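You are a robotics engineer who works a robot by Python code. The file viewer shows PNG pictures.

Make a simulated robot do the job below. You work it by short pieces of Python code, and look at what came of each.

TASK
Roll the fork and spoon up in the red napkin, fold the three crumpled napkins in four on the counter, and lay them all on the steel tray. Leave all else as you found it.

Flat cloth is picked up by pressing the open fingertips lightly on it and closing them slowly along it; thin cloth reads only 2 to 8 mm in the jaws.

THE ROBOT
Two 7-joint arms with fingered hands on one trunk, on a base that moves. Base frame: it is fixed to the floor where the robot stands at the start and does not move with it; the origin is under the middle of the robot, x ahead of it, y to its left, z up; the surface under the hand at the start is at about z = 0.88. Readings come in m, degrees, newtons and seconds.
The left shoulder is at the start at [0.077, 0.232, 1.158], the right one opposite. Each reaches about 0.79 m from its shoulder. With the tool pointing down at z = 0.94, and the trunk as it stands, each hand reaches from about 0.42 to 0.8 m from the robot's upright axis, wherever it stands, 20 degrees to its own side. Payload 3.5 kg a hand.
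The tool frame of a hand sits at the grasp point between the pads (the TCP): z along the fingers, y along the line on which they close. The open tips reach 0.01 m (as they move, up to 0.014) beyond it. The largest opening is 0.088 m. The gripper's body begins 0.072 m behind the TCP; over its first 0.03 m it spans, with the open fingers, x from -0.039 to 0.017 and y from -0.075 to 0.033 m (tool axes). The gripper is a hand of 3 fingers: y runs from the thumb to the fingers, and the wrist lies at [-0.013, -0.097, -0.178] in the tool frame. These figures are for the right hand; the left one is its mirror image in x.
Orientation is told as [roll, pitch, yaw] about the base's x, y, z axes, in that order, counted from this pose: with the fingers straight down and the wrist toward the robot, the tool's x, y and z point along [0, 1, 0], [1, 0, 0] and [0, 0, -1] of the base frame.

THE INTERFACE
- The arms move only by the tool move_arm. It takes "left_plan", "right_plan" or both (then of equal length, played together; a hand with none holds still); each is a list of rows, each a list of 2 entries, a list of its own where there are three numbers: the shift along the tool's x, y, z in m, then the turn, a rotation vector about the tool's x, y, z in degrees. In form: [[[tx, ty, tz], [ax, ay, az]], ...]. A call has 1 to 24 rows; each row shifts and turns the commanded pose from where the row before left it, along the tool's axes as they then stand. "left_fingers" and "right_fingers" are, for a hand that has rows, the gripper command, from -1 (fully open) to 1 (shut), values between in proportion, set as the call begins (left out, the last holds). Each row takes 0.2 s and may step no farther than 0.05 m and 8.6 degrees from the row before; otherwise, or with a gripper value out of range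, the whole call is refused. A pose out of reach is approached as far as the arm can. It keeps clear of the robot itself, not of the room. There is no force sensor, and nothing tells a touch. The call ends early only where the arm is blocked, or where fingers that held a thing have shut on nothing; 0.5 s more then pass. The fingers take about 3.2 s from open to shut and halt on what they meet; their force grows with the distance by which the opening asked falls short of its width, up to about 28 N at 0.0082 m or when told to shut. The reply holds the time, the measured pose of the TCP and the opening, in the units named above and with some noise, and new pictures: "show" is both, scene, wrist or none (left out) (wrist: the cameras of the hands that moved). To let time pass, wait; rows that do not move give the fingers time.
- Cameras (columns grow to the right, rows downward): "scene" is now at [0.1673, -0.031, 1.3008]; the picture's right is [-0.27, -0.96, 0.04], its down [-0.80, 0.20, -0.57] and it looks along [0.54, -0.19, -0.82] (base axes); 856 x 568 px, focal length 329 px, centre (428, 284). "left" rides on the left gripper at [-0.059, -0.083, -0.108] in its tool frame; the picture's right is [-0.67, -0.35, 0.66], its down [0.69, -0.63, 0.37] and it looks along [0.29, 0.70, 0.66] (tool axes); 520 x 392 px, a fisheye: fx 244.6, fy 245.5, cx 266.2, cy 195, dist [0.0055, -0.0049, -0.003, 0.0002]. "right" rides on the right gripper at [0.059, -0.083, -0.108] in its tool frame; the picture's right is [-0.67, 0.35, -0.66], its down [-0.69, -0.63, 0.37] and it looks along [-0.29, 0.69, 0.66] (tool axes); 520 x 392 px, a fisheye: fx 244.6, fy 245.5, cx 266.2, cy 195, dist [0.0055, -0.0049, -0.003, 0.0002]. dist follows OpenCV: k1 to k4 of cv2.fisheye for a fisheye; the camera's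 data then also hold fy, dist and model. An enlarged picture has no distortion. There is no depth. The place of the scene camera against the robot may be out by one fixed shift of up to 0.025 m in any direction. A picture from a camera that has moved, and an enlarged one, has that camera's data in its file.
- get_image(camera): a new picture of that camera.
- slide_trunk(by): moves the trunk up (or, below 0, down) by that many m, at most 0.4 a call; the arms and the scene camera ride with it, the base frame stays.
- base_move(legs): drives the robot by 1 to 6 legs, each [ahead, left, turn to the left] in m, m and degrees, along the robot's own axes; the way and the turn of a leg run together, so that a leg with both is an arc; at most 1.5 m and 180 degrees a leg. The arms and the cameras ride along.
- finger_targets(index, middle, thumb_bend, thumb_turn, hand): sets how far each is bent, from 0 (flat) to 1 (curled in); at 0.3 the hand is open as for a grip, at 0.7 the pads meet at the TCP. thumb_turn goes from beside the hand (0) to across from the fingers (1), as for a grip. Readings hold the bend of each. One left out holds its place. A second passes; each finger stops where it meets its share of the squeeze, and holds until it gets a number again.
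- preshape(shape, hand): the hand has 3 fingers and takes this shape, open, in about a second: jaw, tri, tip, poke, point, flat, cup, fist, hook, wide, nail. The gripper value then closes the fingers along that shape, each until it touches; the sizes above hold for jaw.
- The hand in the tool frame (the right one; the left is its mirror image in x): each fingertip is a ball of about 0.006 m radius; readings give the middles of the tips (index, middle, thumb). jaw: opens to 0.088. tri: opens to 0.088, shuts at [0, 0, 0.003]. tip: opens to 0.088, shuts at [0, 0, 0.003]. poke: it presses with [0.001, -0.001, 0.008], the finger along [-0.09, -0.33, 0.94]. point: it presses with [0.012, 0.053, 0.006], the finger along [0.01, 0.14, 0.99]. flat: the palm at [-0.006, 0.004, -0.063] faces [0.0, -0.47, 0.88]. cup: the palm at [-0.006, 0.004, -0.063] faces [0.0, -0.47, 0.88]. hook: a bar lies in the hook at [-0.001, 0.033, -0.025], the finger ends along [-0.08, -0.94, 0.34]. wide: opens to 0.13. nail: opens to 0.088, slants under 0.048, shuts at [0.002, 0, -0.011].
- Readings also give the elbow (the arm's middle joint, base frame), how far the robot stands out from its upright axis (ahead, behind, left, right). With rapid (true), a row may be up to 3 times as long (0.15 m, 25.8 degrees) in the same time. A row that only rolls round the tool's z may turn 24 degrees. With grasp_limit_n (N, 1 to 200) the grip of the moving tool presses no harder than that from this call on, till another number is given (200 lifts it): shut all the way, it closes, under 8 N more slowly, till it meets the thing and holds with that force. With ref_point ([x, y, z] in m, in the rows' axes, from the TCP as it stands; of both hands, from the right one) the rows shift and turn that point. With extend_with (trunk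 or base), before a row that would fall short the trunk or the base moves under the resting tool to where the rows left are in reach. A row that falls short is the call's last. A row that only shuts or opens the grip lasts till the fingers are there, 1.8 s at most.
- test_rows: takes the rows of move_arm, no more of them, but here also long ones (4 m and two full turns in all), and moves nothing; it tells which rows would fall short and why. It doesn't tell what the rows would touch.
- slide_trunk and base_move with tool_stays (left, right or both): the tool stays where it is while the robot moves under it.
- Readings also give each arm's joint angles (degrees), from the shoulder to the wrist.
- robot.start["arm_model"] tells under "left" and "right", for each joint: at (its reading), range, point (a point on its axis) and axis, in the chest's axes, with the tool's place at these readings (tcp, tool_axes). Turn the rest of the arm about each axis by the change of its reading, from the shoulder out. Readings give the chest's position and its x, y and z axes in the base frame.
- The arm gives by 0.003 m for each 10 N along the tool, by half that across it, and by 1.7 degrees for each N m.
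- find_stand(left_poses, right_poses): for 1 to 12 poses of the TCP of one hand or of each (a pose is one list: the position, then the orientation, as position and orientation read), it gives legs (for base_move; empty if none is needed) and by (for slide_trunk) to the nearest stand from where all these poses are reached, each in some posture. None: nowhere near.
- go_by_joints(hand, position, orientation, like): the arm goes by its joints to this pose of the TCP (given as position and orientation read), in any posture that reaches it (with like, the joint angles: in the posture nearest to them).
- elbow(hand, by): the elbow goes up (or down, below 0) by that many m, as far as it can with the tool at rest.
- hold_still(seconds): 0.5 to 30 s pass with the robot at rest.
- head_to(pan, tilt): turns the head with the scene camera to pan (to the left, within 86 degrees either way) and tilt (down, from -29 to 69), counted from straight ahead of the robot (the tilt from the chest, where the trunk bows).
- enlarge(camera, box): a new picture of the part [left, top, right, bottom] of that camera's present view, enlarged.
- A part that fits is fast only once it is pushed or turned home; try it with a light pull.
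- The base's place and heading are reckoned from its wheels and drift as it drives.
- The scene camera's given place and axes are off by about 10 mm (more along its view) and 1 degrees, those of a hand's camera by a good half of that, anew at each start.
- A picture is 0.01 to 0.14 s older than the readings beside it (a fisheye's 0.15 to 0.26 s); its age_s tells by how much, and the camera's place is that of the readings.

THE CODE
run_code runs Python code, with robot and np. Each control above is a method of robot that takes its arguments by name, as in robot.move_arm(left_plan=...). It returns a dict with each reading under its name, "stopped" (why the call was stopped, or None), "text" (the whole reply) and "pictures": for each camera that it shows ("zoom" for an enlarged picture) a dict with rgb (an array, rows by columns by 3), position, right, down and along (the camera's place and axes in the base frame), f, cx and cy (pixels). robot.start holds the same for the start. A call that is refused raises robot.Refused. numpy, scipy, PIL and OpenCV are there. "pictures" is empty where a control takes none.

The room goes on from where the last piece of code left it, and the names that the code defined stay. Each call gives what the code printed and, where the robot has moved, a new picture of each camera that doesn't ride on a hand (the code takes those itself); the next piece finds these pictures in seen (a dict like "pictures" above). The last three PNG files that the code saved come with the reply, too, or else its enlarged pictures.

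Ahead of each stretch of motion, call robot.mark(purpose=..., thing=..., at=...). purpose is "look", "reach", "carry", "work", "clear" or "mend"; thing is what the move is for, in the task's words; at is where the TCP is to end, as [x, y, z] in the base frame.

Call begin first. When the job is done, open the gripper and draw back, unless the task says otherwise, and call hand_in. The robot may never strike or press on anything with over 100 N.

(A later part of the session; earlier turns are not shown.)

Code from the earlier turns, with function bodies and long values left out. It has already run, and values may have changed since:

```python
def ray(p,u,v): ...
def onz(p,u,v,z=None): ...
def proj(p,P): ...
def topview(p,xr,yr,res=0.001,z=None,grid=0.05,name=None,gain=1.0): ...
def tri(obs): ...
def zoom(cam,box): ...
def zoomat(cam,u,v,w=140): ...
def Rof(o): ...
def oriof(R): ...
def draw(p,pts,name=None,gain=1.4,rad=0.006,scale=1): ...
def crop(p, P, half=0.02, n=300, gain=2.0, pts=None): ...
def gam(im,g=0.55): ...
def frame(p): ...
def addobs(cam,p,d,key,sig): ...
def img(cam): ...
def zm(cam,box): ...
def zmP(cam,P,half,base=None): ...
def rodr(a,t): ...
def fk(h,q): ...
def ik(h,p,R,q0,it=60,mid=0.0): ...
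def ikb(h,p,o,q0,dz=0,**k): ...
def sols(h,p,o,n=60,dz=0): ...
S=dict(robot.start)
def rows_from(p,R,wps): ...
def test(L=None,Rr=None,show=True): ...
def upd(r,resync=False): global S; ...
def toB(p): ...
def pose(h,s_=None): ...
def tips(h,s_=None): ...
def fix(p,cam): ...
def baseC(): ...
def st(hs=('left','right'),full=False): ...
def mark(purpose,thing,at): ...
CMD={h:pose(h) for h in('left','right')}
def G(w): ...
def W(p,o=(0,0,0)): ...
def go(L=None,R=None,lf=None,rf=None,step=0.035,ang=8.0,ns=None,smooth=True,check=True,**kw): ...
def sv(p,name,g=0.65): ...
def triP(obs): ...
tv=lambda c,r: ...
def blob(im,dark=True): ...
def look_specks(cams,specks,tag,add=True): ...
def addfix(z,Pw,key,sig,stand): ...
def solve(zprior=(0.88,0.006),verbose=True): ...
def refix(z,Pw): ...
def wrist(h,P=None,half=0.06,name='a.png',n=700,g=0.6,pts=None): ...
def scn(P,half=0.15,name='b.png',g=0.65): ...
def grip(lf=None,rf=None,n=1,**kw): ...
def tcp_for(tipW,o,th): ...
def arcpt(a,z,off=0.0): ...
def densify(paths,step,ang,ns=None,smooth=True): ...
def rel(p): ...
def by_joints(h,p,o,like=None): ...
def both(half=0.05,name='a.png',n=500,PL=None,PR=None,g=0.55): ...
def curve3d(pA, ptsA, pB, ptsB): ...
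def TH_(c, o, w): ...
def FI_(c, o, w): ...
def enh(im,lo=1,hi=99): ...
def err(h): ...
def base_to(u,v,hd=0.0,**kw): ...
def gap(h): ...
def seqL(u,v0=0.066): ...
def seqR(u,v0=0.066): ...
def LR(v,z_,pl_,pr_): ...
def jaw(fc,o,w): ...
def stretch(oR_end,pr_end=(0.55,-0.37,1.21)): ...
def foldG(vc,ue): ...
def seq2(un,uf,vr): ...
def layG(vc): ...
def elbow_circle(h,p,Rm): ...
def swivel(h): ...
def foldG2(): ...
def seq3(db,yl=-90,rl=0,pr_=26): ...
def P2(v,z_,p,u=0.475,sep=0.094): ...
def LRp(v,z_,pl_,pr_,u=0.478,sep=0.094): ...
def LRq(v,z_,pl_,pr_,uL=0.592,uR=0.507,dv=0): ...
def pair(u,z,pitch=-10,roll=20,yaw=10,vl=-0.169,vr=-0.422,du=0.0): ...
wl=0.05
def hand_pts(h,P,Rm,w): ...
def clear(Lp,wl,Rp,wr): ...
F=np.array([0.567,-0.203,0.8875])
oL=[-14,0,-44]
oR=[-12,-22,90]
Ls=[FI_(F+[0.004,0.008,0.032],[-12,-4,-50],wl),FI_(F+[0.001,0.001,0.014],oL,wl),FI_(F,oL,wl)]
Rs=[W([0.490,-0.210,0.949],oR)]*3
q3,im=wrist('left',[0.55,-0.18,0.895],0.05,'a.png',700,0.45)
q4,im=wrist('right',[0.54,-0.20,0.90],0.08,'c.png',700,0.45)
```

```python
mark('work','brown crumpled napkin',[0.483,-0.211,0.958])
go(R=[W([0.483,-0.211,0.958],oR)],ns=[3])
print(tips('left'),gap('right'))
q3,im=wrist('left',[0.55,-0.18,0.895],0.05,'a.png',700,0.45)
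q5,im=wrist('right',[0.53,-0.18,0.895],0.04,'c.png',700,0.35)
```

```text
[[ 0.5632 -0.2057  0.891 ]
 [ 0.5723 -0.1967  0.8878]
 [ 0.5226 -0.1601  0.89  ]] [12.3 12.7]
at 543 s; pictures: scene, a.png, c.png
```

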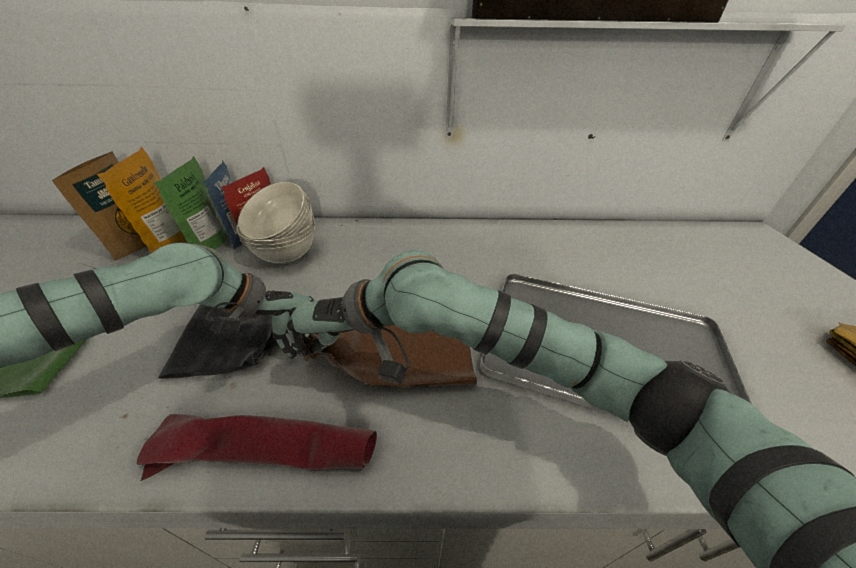

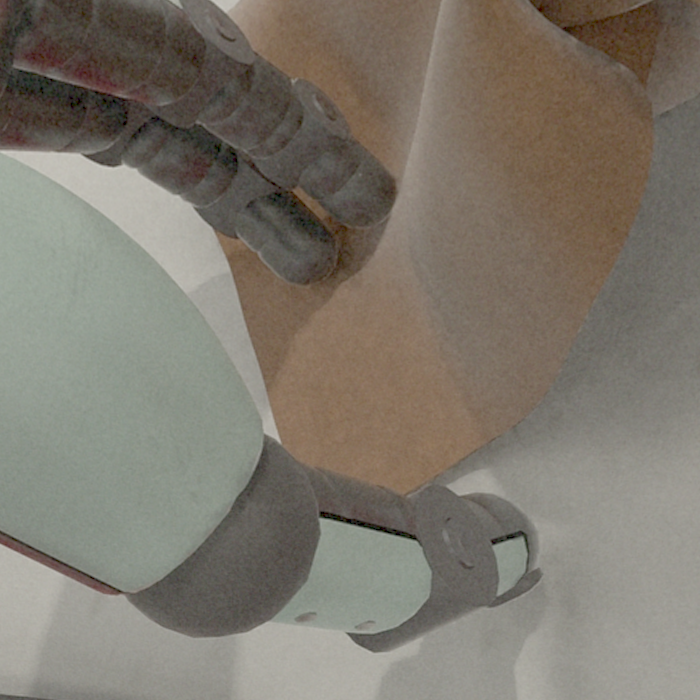

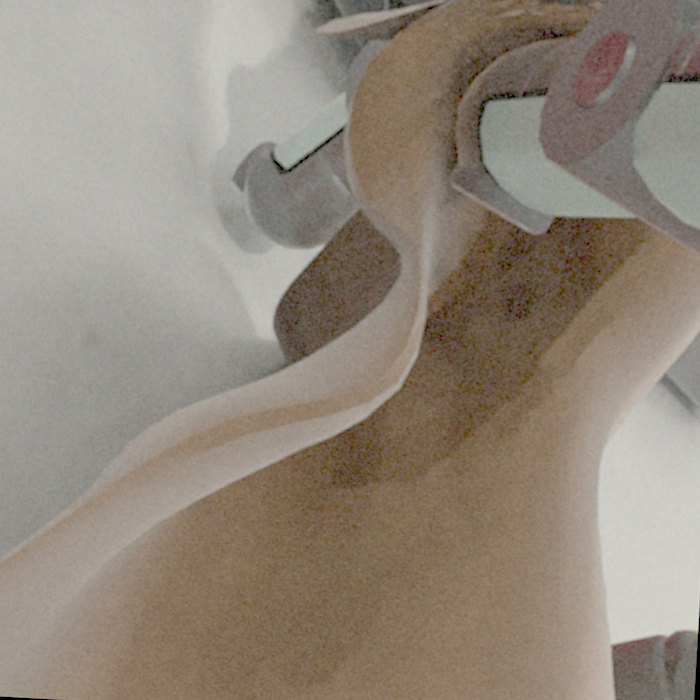

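```python
poly=[(350,525),(410,490),(470,455),(520,420),(545,398),(600,290),(640,200),(655,130),(640,80)]
print(curve3d(q5,[(355,215),(320,255),(285,295),(274,322),(285,358)],q3,poly))
print('thumb',tri([(q5,297,197),(q3,495,540)]),tips('left')[2])
print([onz(q3,x,y,0.883) for x,y in poly[1:5]])
print([onz(q5,x,y,0.883) for x,y in [(355,215),(320,255),(285,295),(274,322),(285,358)]])
```

```text
[[ 0.5179 -0.1726  0.9027  0.    ]
 [ 0.519  -0.1757  0.8977  0.    ]
 [ 0.5202 -0.1788  0.8927  0.0002]
 [ 0.524  -0.178   0.8881  0.    ]
 [ 0.5354 -0.1714  0.8803  0.    ]]
thumb (array([ 0.5212, -0.1609,  0.8901]), array([0.0001, 0.0001])) [ 0.5226 -0.1601  0.89  ]
[array([ 0.54  , -0.1649,  0.883 ]), array([ 0.5327, -0.172 ,  0.883 ]), array([ 0.5272, -0.1785,  0.883 ]), array([ 0.5247, -0.1823,  0.883 ])]
[array([ 0.54  , -0.1436,  0.883 ]), array([ 0.5349, -0.1554,  0.883 ]), array([ 0.5301, -0.1664,  0.883 ]), array([ 0.5293, -0.1716,  0.883 ]), array([ 0.5324, -0.1748,  0.883 ])]
at 543 s; pictures: none, as the robot has not moved
```

```python
M=np.array([0.5723,-0.1967,0.8858])  # the pinning (middle) fingertip, commanded
def MI_(M,o,w):
    Rm=Rof(o); return (M-Rm@np.array([0.009,w/2+0.006,0.003]),Rm)
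def TT(Lp,w): return Lp[0]+Lp[1]@np.array([0,-w/2-0.006,0.0015])
print(MI_(M,[-14,0,-44],0.05)[0],CMD['left'][0] if isinstance(CMD['left'],tuple) else CMD['left'])
for oR_ in ([-12,-22,90],[-12,-32,90]):
  Rp=W([0.483,-0.211,0.958],oR_)
  for oL_,w_ in (([-14,0,-28],0.056),([-14,0,-20],0.056),([-22,-2,-20],0.056),([-22,-2,-24],0.03),([-14,0,-24],0.03),([-14,0,-40],0.002)):
    Lp=MI_(M,oL_,w_)
    print(oR_,oL_,w_,clear(Lp,w_,Rp,0),TT(Lp,w_))
```

```text
[ 0.5444 -0.1809  0.8909] [ 0.5451 -0.1808  0.8904]
[-12, -22, 90] [-14, 0, -28] 0.056 (np.float64(0.0074), 18, 2) [ 0.5083 -0.1722  0.8894]
[-12, -22, 90] [-14, 0, -20] 0.056 (np.float64(-0.0011), 18, 3) [ 0.5055 -0.1813  0.8894]
[-12, -22, 90] [-22, -2, -20] 0.056 (np.float64(0.008), 18, 2) [ 0.5056 -0.1807  0.8882]
[-12, -22, 90] [-22, -2, -24] 0.03 (np.float64(0.0037), 18, 2) [ 0.5306 -0.1867  0.8891]
[-12, -22, 90] [-14, 0, -24] 0.03 (np.float64(-0.0077), 18, 2) [ 0.5305 -0.1873  0.8894]
[-12, -22, 90] [-14, 0, -40] 0.002 (np.float64(0.0048), 18, 2) [ 0.5562 -0.1941  0.8894]
[-12, -32, 90] [-14, 0, -28] 0.056 (np.float64(0.0125), 18, 2) [ 0.5083 -0.1722  0.8894]
[-12, -32, 90] [-14, 0, -20] 0.056 (np.float64(0.0029), 18, 2) [ 0.5055 -0.1813  0.8894]
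[-12, -32, 90] [-22, -2, -20] 0.056 (np.float64(0.0133), 18, 2) [ 0.5056 -0.1807  0.8882]
[-12, -32, 90] [-22, -2, -24] 0.03 (np.float64(0.0101), 18, 2) [ 0.5306 -0.1867  0.8891]
[-12, -32, 90] [-14, 0, -24] 0.03 (np.float64(-0.0039), 18, 2) [ 0.5305 -0.1873  0.8894]
[-12, -32, 90] [-14, 0, -40] 0.002 (np.float64(0.0119), 18, 2) [ 0.5562 -0.1941  0.8894]
at 543 s; pictures: none, as the robot has not moved
```

```python
F1=np.array([0.570,-0.200,0.8865]); F2=np.array([0.588,-0.196,0.8865])
Ls=[FI_(F1,[-5,-1,-52],wl),FI_(F2,[-2,-1,-82],wl)]
Rs=[W([0.485,-0.210,0.958],oR),W([0.502,-0.206,0.958],oR)]
print([clear(a,wl,b,0) for a,b in zip(Ls,Rs)])
test(Ls,Rs)
mark('work','brown crumpled napkin',Ls[-1][0])
go(L=Ls,R=Rs,ns=[2,6])
print(tips('left'),gap('right'))
q3,im=wrist('left',[0.58,-0.165,0.895],0.05,'a.png',700,0.45)
q5,im=wrist('right',[0.57,-0.17,0.895],0.06,'c.png',700,0.35)
```

```text
[(np.float64(0.0346), 18, 2), (np.float64(0.0562), 4, 5)]
ok
[[ 0.5825 -0.1972  0.889 ]
 [ 0.5974 -0.1955  0.888 ]
 [ 0.5787 -0.1354  0.8873]] [12.3 12.7]
at 545 s; pictures: scene, a.png, c.png
```

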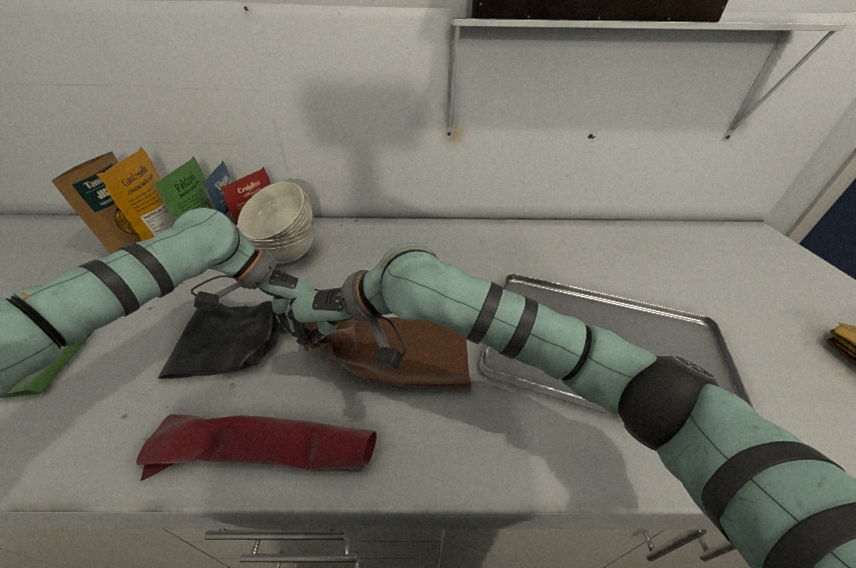

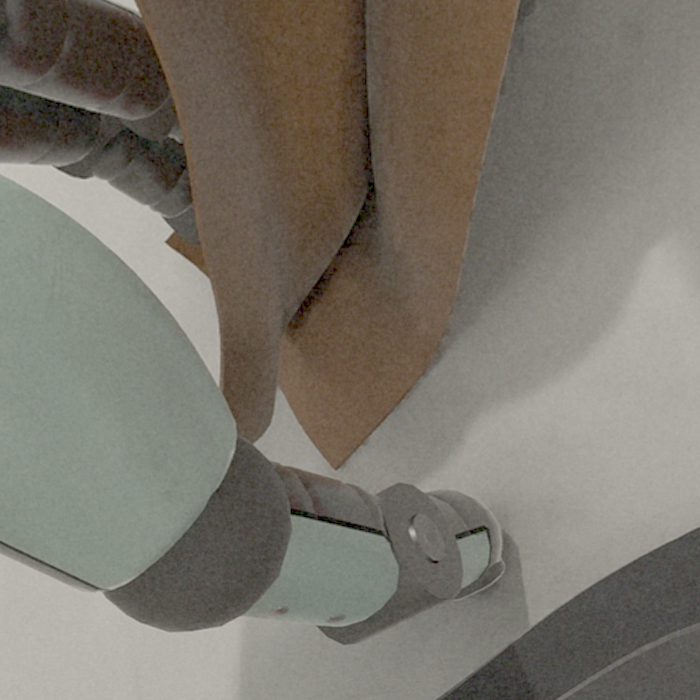

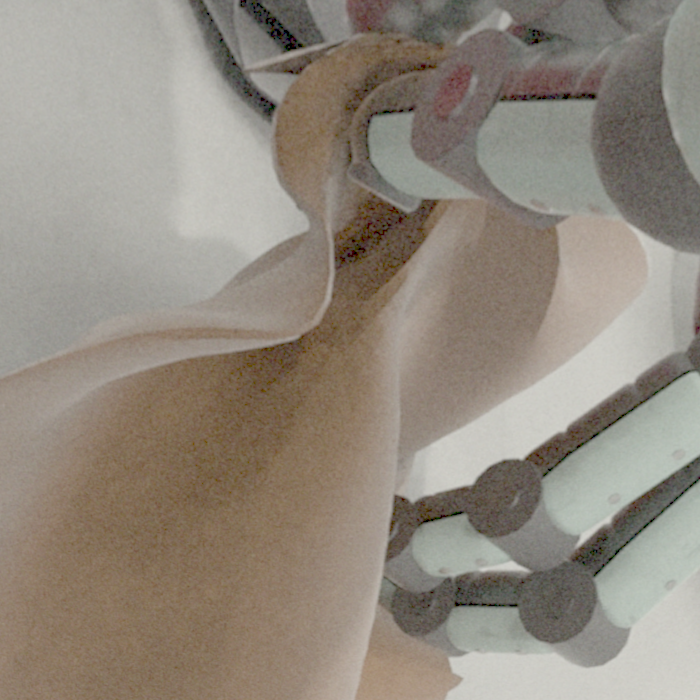

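```python
q3,im=wrist('left',[0.56,-0.185,0.915],0.085,'a.png',800,0.45)
q5,im=wrist('right',[0.58,-0.19,0.905],0.10,'c.png',800,0.4)
p3=scn([0.55,-0.27,0.90],0.2,'b.png',0.5)
```

```text
at 545 s; pictures: a.png, c.png, b.png
```

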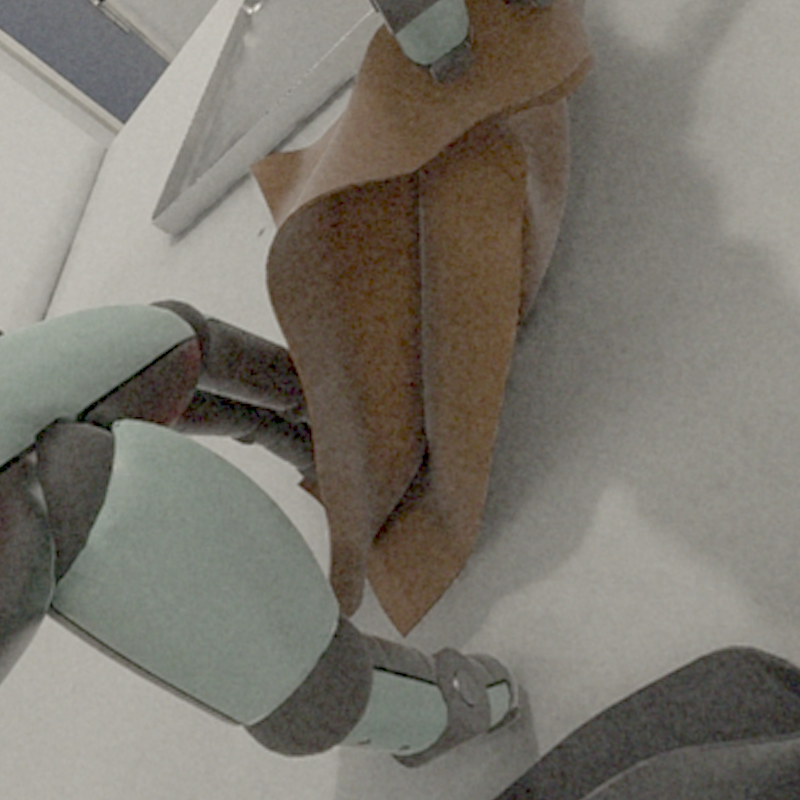

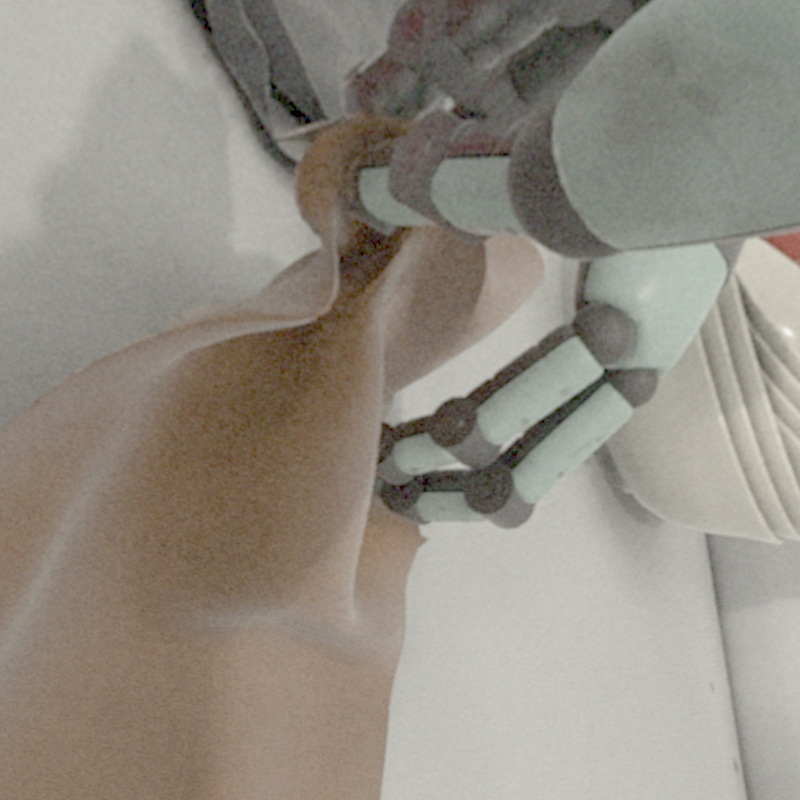

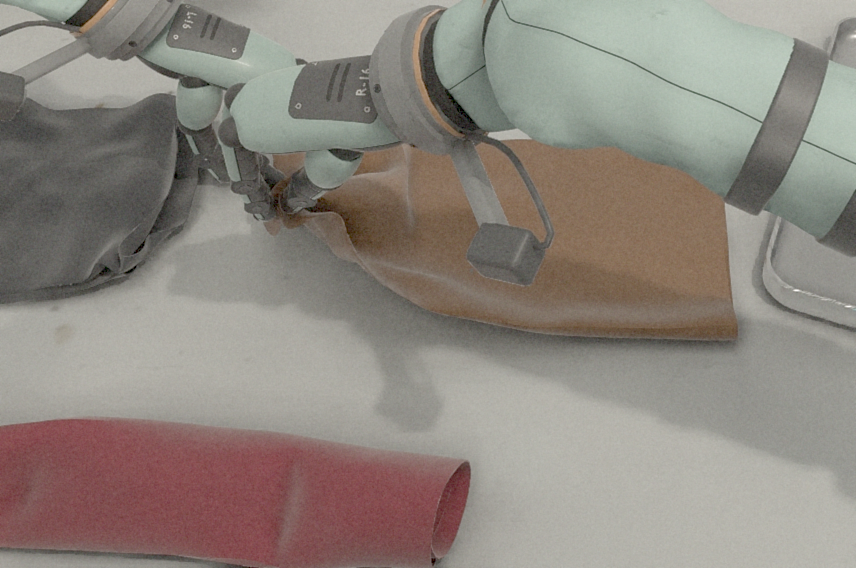

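```python
print('bottom corner',onz(q3,405,636,0.882),'far edge',onz(q3,368,575,0.882),'left edge',onz(q3,440,598,0.882),onz(q3,470,560,0.882))
print('bit',onz(q3,301,484,0.883),onz(q3,318,502,0.883),'right view',onz(q5,426,541,0.883),onz(q5,408,575,0.883),onz(q5,400,660,0.883),onz(q5,382,790,0.883))
print('contact line',onz(q3,370,543,0.884),onz(q3,428,455,0.884))
print('top corner',tri([(q3,345,612),(q5,540,262)]))
print('near right',onz(p3,738,338,0.886)-[0.005,0,0],onz(p3,725,205,0.884)-[0.005,0,0])
for t in tips('left'): print(proj(q3,t))
```

```text
bottom corner [ 0.5967 -0.1572  0.882 ] far edge [ 0.6039 -0.1777  0.882 ] left edge [ 0.5845 -0.1605  0.882 ] [ 0.5739 -0.1645  0.882 ]
bit [ 0.6228 -0.2221  0.883 ] [ 0.6166 -0.2104  0.883 ] right view [ 0.6324 -0.2005  0.883 ] [ 0.6232 -0.2151  0.883 ] [ 0.621  -0.2399  0.883 ] [ 0.6156 -0.2732  0.883 ]
contact line [ 0.5995 -0.1844  0.884 ] [ 0.5746 -0.1968  0.884 ]
top corner (array([ 0.5842, -0.1462,  0.9315]), array([0.0112, 0.0112]))
near right [ 0.4682 -0.4465  0.886 ] [ 0.5624 -0.4472  0.884 ]
[393.6832 463.6923]
[358.2044 500.4115]
[479.2294 693.4474]
at 545 s; pictures: none, as the robot has not moved
```

```python
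oL=[-2,-2.5,-82]
F2=np.array([0.588,-0.196,0.8868])
Ls=[FI_(F2,oL,0.002)]
print(Ls[0][0],CMD['left'][0])
mark('work','brown crumpled napkin',Ls[0][0]+[0,0,0.025])
go(L=Ls,lf=1,ns=[9],smooth=False,grasp_limit_n=15)
grip(lf=1)
print(tips('left'),gap('left'))
q3,im=wrist('left',pose('left')[0],0.05,'c.png',700,0.45)
```

```text
[ 0.5871 -0.1887  0.8895] [ 0.5838 -0.165   0.889 ]
[[ 0.5819 -0.1919  0.8889]
 [ 0.5933 -0.1891  0.8875]
 [ 0.5841 -0.1795  0.8883]] [12.6 13.4]
at 548 s; pictures: scene, c.png
```

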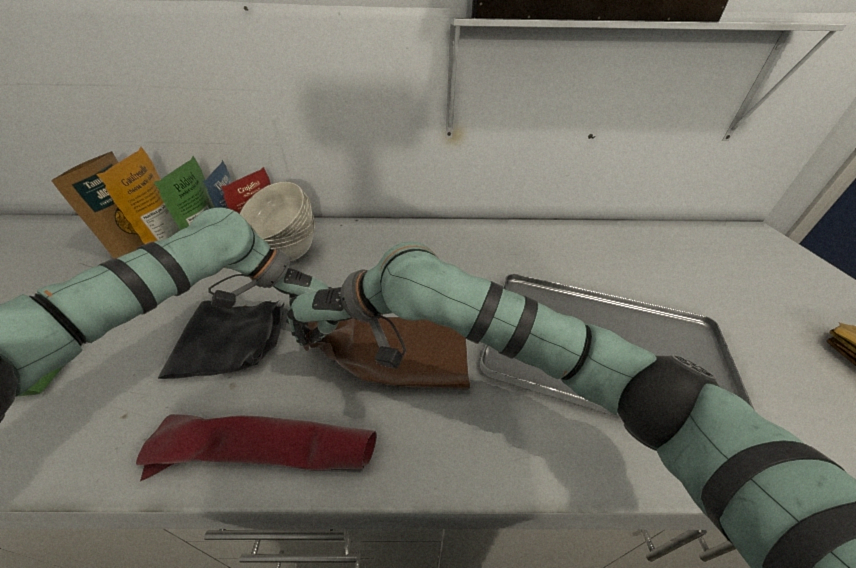

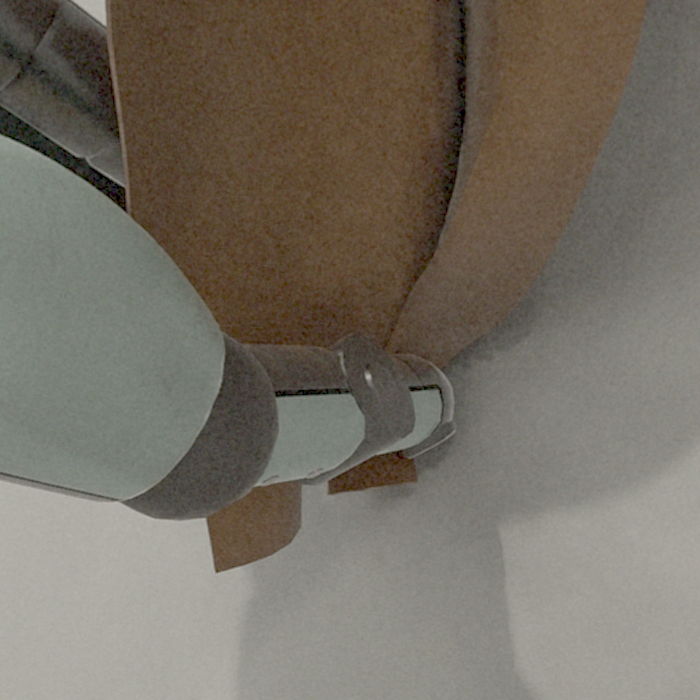

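```python
Ls=[W([0.590,-0.191,0.908],[-2,0,-84]),W([0.594,-0.197,0.932],[0,0,-85])]
Rs=[W([0.497,-0.206,0.957],[-10,-18,90]),W([0.493,-0.207,0.955],[-8,-14,90])]
print([clear(a,0,b,0) for a,b in zip(Ls,Rs)])
go(L=Ls,R=Rs,ns=[3,3])
print(gap('left'),gap('right'))
q3,im=wrist('left',pose('left')[0]+[-0.01,0,-0.01],0.07,'a.png',800,0.45)
p3=scn([0.55,-0.27,0.90],0.2,'b.png',0.5)
```

```text
[(np.float64(0.0585), 18, 7), (np.float64(0.0623), 18, 7)]
[13.9 15.2] [12.3 12.7]
at 550 s; pictures: scene, a.png, b.png
```

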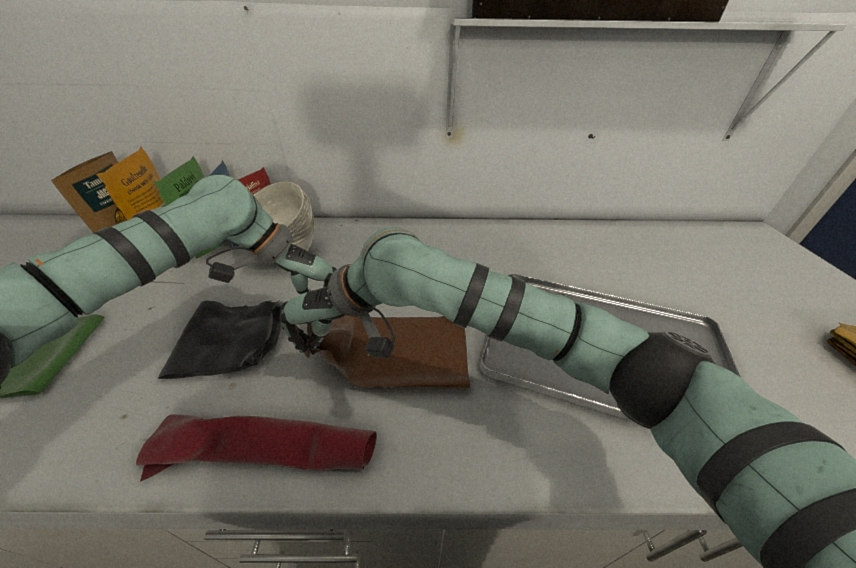

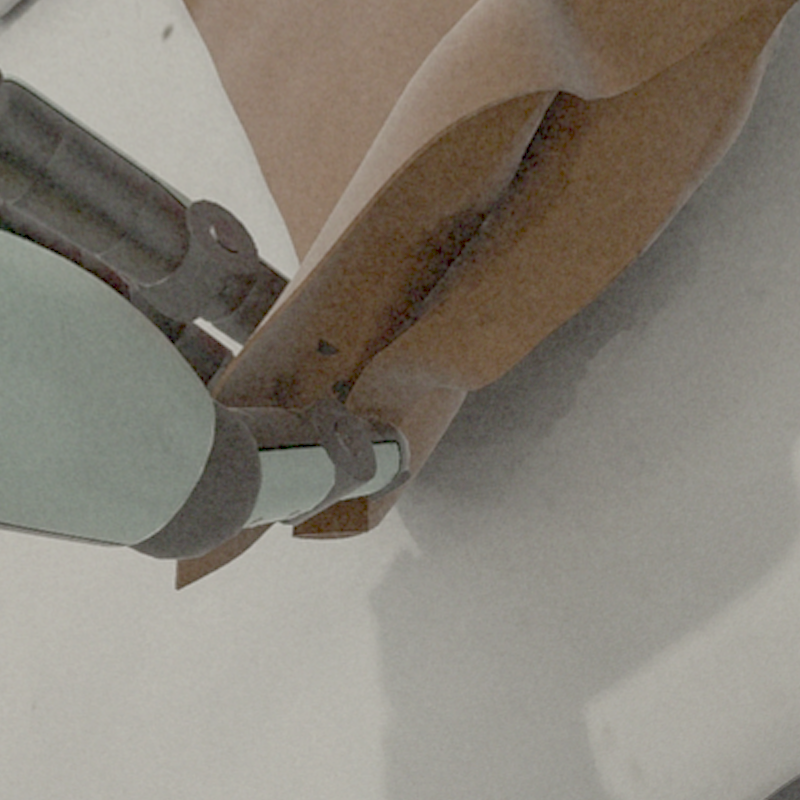

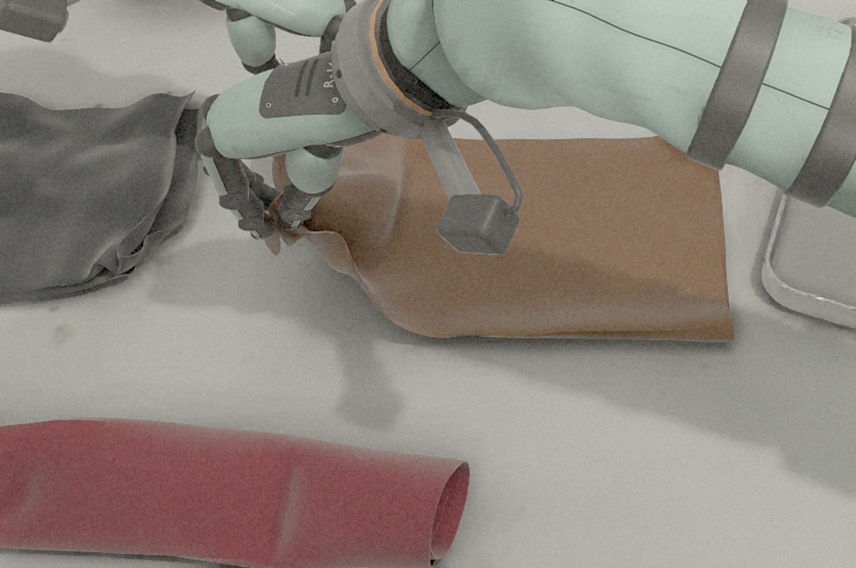

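```python
NR=onz(p3,733,338,0.886)-[0.005,0,0]; MR=onz(p3,720,200,0.884)-[0.005,0,0]; FE=onz(p3,560,138,0.884)-[0.005,0,0]; NE=onz(p3,480,335,0.886)-[0.005,0,0]
print(NR,MR,FE,NE)
un=0.485; uf=0.592
Ls=[W([0.594,-0.24,0.965],[0,4,-86]),W([0.593,-0.30,0.972],[2,10,-87]),W([0.592,-0.365,0.95],[4,16,-87]),W([uf,-0.408,0.918],[5,20,-87])]
Rs=[W([0.489,-0.243,0.968],[-6,-14,90]),W([0.487,-0.30,0.972],[-4,-18,90]),W([0.486,-0.36,0.95],[-3,-23,90]),W([un,-0.400,0.918],[-2,-26,90])]
print([clear(a,0,b,0) for a,b in zip(Ls,Rs)])
test(Ls,Rs)
```

```text
[ 0.4685 -0.4443  0.886 ] [ 0.5666 -0.445   0.884 ] [ 0.6179 -0.3432  0.884 ] [ 0.4679 -0.3086  0.886 ]
[(np.float64(0.0594), 18, 9), (np.float64(0.0542), 18, 9), (np.float64(0.0467), 18, 9), (np.float64(0.0426), 18, 9)]
ok
at 550 s; pictures: scene
```

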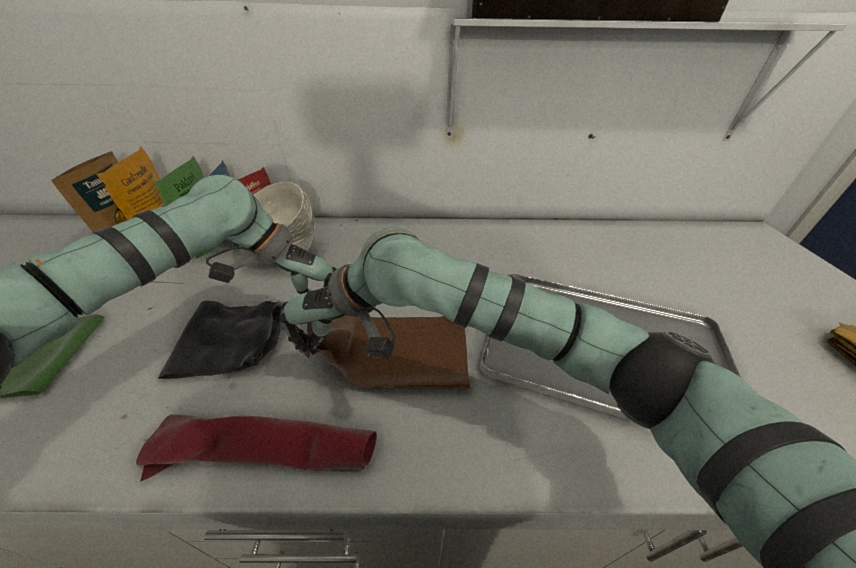

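```python
mark('work','brown crumpled napkin',Ls[-1][0])
go(L=Ls[:3],R=Rs[:3],ns=[3,3,3])
el=S['right']['elbow'] if 'right' in S and isinstance(S['right'],dict) else None
st(['left','right'],True); print(gap('left'),gap('right'))
p3=scn([0.55,-0.35,0.90],0.16,'b.png',0.5)
ql,qr=both(0.09,'a.png',650)
```

```text
left [ 0.5926 -0.3665  0.9499] [  4.4  16.  -86.7] w 0.0 err [ 0.6 -1.5 -0.1] bend [0.7, 0.71, 0.7, 1.0] q [94.1, 30.3, -71.2, 62.0, 123.1, -84.8, -15.1] el [ 0.38 -0.12  1.15]
right [ 0.4871 -0.3601  0.95  ] [ -3.2 -22.9  89.9] w 0.0 err [ 1.1 -0.1  0. ] bend [0.7, 0.7, 0.7, 1.0] q [60.6, 38.4, -43.4, 98.7, 111.4, -62.1, -20.5] el [ 0.32 -0.74  1.01]
t 552.7 base (array([ 0.0046, -0.3846]), 0.0) chestz 1.1394
[13.9 15.2] [12.3 12.7]
at 553 s; pictures: scene, b.png, a.png
```

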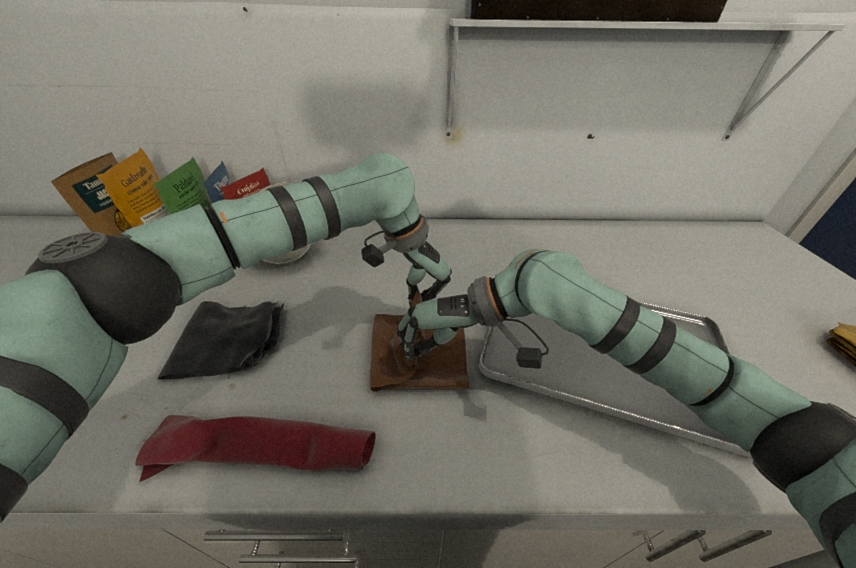

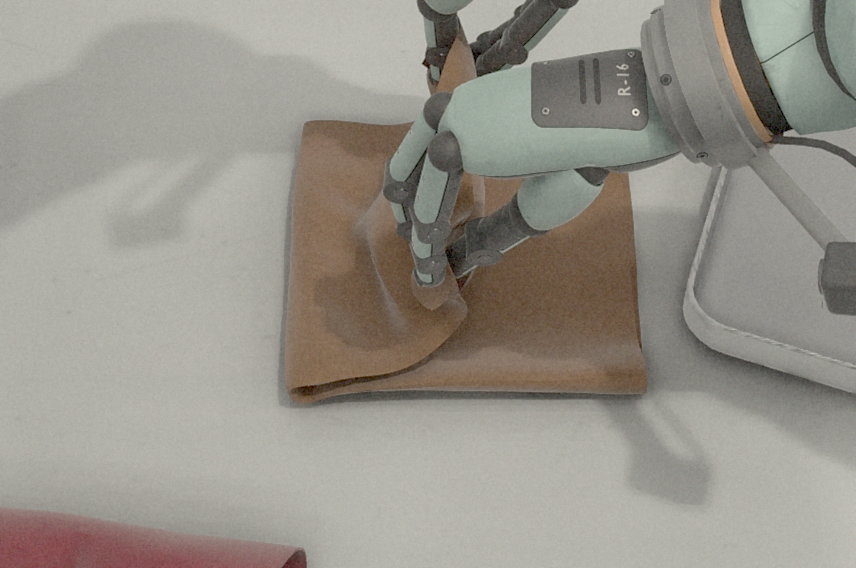

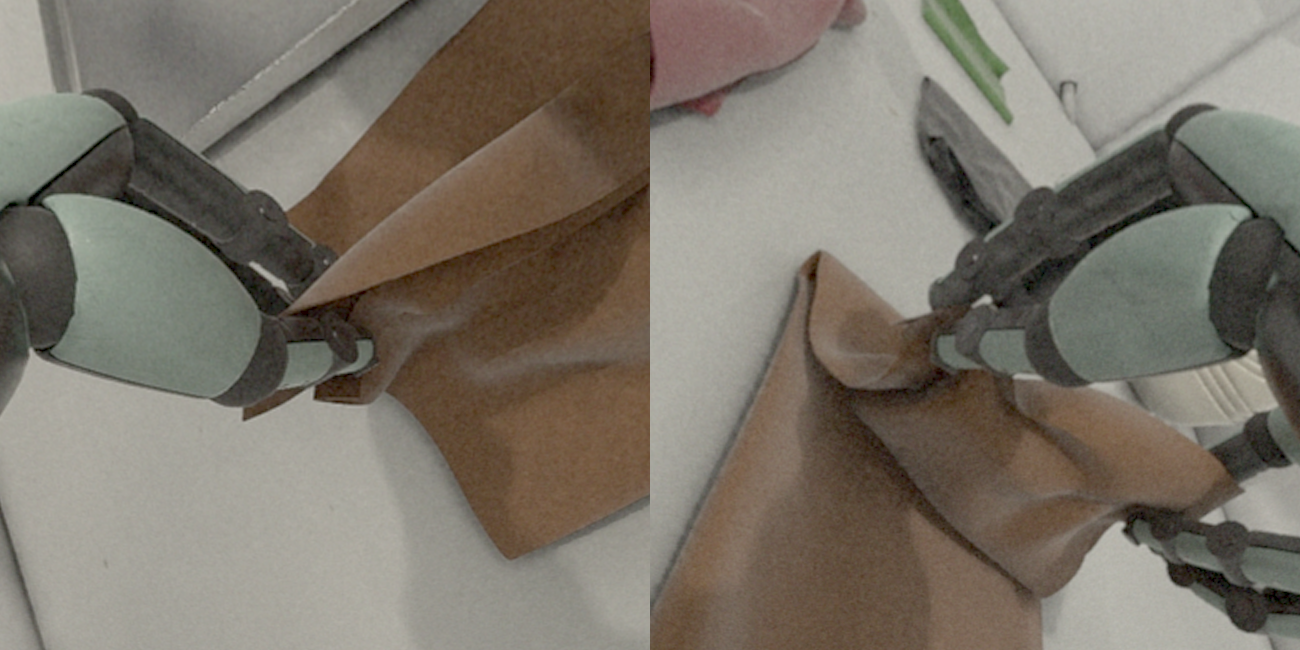

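```python
print([onz(p3,x,y,0.888)-[0.005,0,0] for x,y in ((287,390),(304,122),(646,392),(630,180))])
print(onz(ql,510,560,0.888),onz(qr,820-650,252,0.892),onz(ql,320,185,0.884),onz(ql,480,10,0.884))
```

```text
[array([ 0.4643, -0.2952,  0.888 ]), array([ 0.6198, -0.2814,  0.888 ]), array([ 0.4659, -0.4437,  0.888 ]), array([ 0.5832, -0.4458,  0.888 ])]
[ 0.6153 -0.2814  0.888 ] [ 0.4604 -0.2966  0.892 ] [ 0.5985 -0.4429  0.884 ] [ 0.512  -0.4418  0.884 ]
at 553 s; pictures: none, as the robot has not moved
```

```python
Ls=[W([0.592,-0.398,0.925],[5,19,-87]),W([0.591,-0.410,0.907],[5,20,-87])]
Rs=[W([0.484,-0.386,0.927],[-3,-21,90]),W([0.483,-0.397,0.910],[-2,-20,90])]
print([clear(a,0,b,0) for a,b in zip(Ls,Rs)])
go(L=Ls,R=Rs,ns=[3,2])
st(['left','right'],True)
ql0,qr0=both(0.09,'c.png',650)
mark('clear','brown crumpled napkin',[0.59,-0.47,0.91])
grip(lf=G(0.024),rf=G(0.024))
p3=scn([0.55,-0.37,0.90],0.14,'b.png',0.5)
ql,qr=both(0.07,'a.png',650)
print(tips('left'),tips('right'))
```

```text
[(np.float64(0.0344), 18, 9), (np.float64(0.0306), 18, 9)]
left [ 0.5918 -0.411   0.9065] [  5.2  19.8 -87. ] w 0.0 err [ 0.8 -1.  -0.5] bend [0.7, 0.71, 0.7, 1.0] q [94.0, 19.0, -73.7, 51.6, 118.0, -83.0, -15.9] el [ 0.38 -0.18  1.13]
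right [ 0.4837 -0.3975  0.9099] [ -1.9 -19.9  89.9] w 0.0 err [ 0.7 -0.5 -0.1] bend [0.7, 0.7, 0.7, 1.0] q [55.9, 41.5, -43.4, 98.4, 113.9, -64.4, -25.5] el [ 0.3  -0.77  1.  ]
t 554.8 base (array([ 0.0046, -0.3846]), 0.0) chestz 1.1394
[[ 0.5872 -0.4279  0.897 ]
 [ 0.6016 -0.4267  0.8982]
 [ 0.5914 -0.3927  0.9116]] [[ 0.4793 -0.3799  0.9127]
 [ 0.4931 -0.3799  0.9136]
 [ 0.4834 -0.4146  0.9016]]
at 556 s; pictures: scene, c.png, b.png, a.png
```

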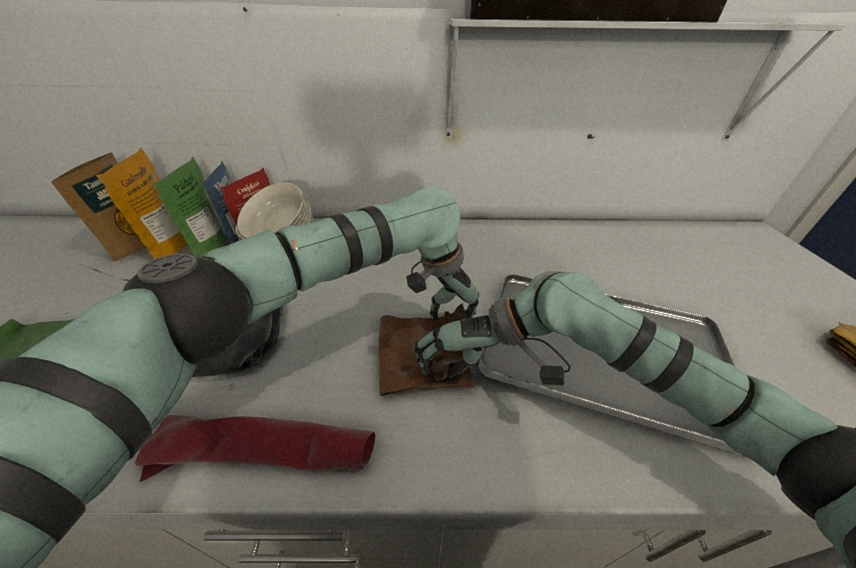

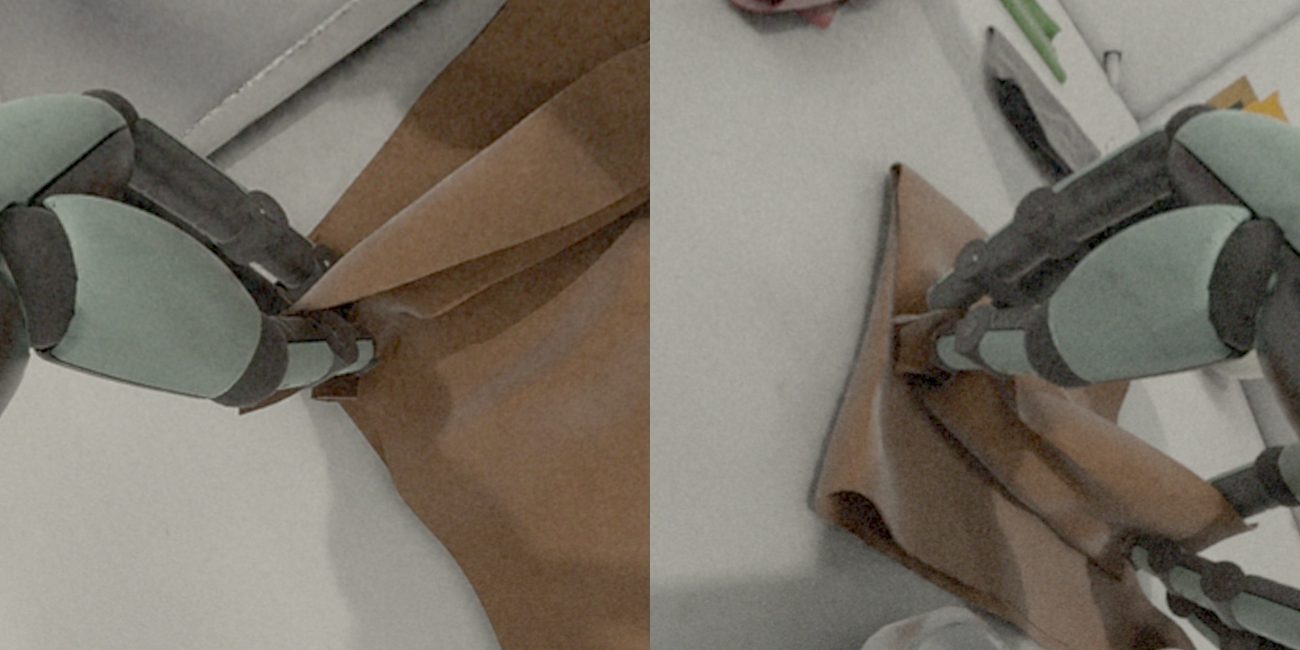

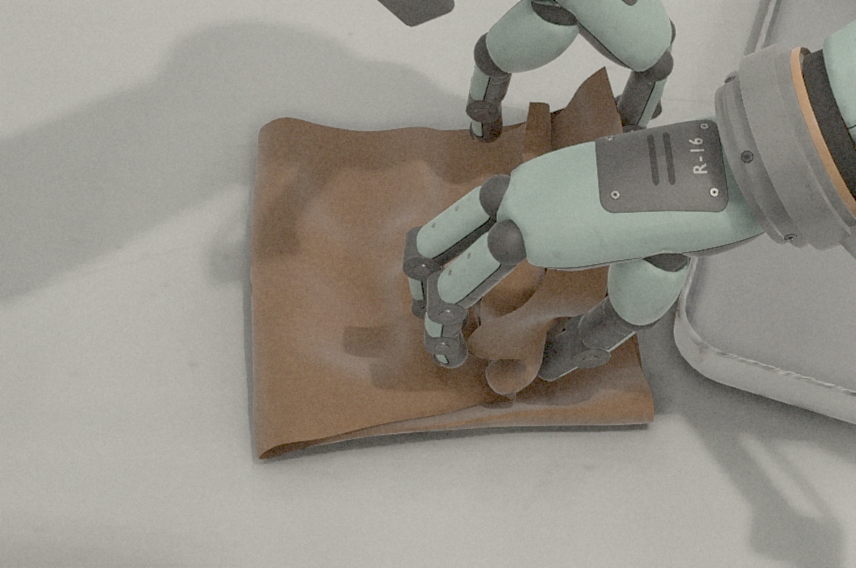

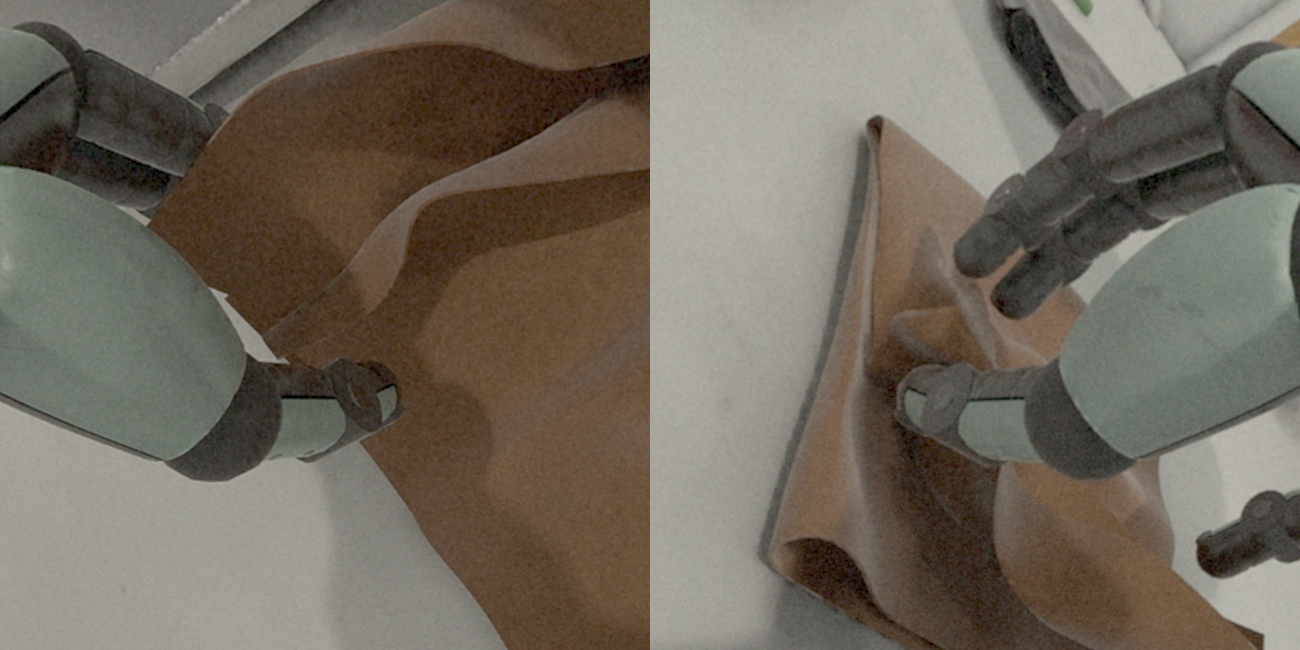

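```python
ww=0.024
Ls=[TH_([0.592,-0.412,0.899],[0,3,-88],ww),TH_([0.593,-0.44,0.895],[-5,-14,-90],ww),TH_([0.594,-0.468,0.895],[-8,-27,-90],ww),TH_([0.594,-0.478,0.93],[-8,-22,-90],ww),TH_([0.60,-0.44,0.99],[-8,-10,-80],ww)]
Rs=[FI_([0.485,-0.402,0.902],[-3,-2,90],ww),FI_([0.483,-0.432,0.899],[-4,15,90],ww),FI_([0.481,-0.462,0.899],[-5,28,90],ww),FI_([0.478,-0.475,0.93],[-5,22,90],ww),FI_([0.47,-0.51,0.99],[-3,10,80],ww)]
print([clear(a,ww,b,ww) for a,b in zip(Ls,Rs)])
for a,b in zip(Ls,Rs): print(a[0]+a[1]@np.array([0,ww/2+0.006,0.003]),b[0]+b[1]@np.array([0,-ww/2-0.006,0.002]))
test(Ls,Rs)
```

```text
[(np.float64(0.0378), 18, 9), (np.float64(0.0523), 18, 9), (np.float64(0.0624), 18, 9), (np.float64(0.0677), 18, 9), (np.float64(0.1061), 1, 7)]
[ 0.5933 -0.4481  0.8966] [ 0.4849 -0.4382  0.9017]
[ 0.593  -0.4752  0.9033] [ 0.4829 -0.4667  0.9093]
[ 0.5939 -0.5005  0.911 ] [ 0.4809 -0.4935  0.9169]
[ 0.5939 -0.5117  0.9431] [ 0.4779 -0.5082  0.9445]
[ 0.6061 -0.4752  0.9958] [ 0.4638 -0.5449  0.9973]
ok
at 556 s; pictures: scene
```

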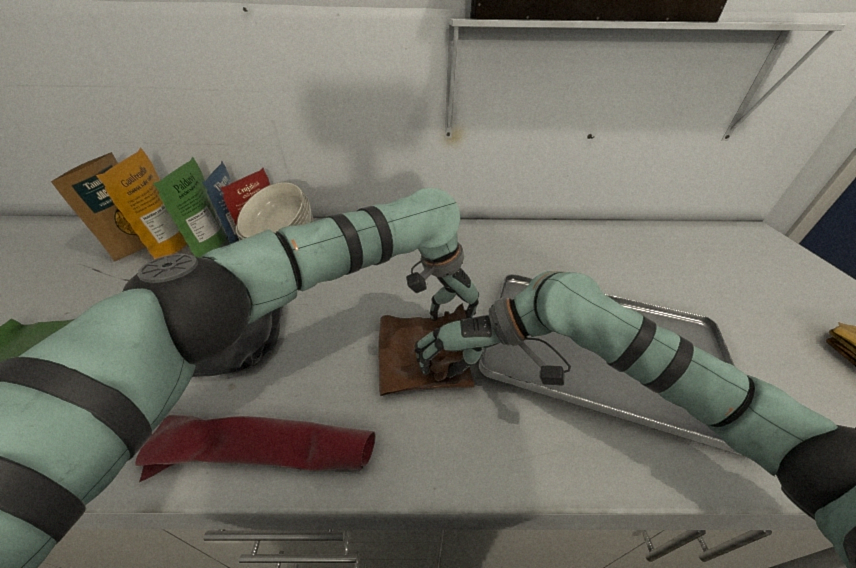

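```python
Ls=[TH_([0.592,-0.412,0.899],[0,0,-88],ww),TH_([0.593,-0.44,0.8955],[-5,-20,-90],ww),TH_([0.594,-0.466,0.8955],[-8,-32,-90],ww),TH_([0.594,-0.474,0.93],[-8,-24,-90],ww),TH_([0.59,-0.40,1.0],[-8,-10,-70],ww)]
Rs=[FI_([0.485,-0.402,0.902],[-3,-2,90],ww),FI_([0.483,-0.432,0.899],[-4,17,90],ww),FI_([0.481,-0.462,0.899],[-5,30,90],ww),FI_([0.478,-0.475,0.93],[-5,22,90],ww),FI_([0.47,-0.49,1.0],[-3,8,70],ww)]
mark('work','brown crumpled napkin',Ls[2][0])
go(L=Ls[:3],R=Rs[:3],ns=[3,3,3])
mark('clear','brown crumpled napkin',Ls[-1][0])
go(L=Ls[3:],R=Rs[3:],ns=[2,3])
st(['left','right'],True)
p3=scn([0.55,-0.38,0.89],0.13,'b.png',0.5)
ql,qr=both(0.11,'a.png',650,PL=[0.54,-0.38,0.89],PR=[0.54,-0.38,0.89])
```

```text
left [ 0.5973 -0.4165  1.0051] [ -7.8  -9.9 -70. ] w 0.0256 err [ 0.9 -0.1 -0.5] bend [0.59, 0.59, 0.59, 1.0] q [86.6, 33.0, -56.1, 66.5, 122.5, -69.5, -5.6] el [ 0.37 -0.09  1.12]
right [ 0.4645 -0.5069  1.0052] [-3.   8.1 69.7] w 0.0242 err [ 0.7 -0.4 -0.3] bend [0.59, 0.59, 0.59, 1.0] q [80.5, 65.0, -55.6, 114.7, 116.5, -81.9, 20.0] el [ 0.3  -0.82  1.16]
t 559.9 base (array([ 0.0046, -0.3845]), 0.0) chestz 1.1388
at 560 s; pictures: scene, b.png, a.png
```

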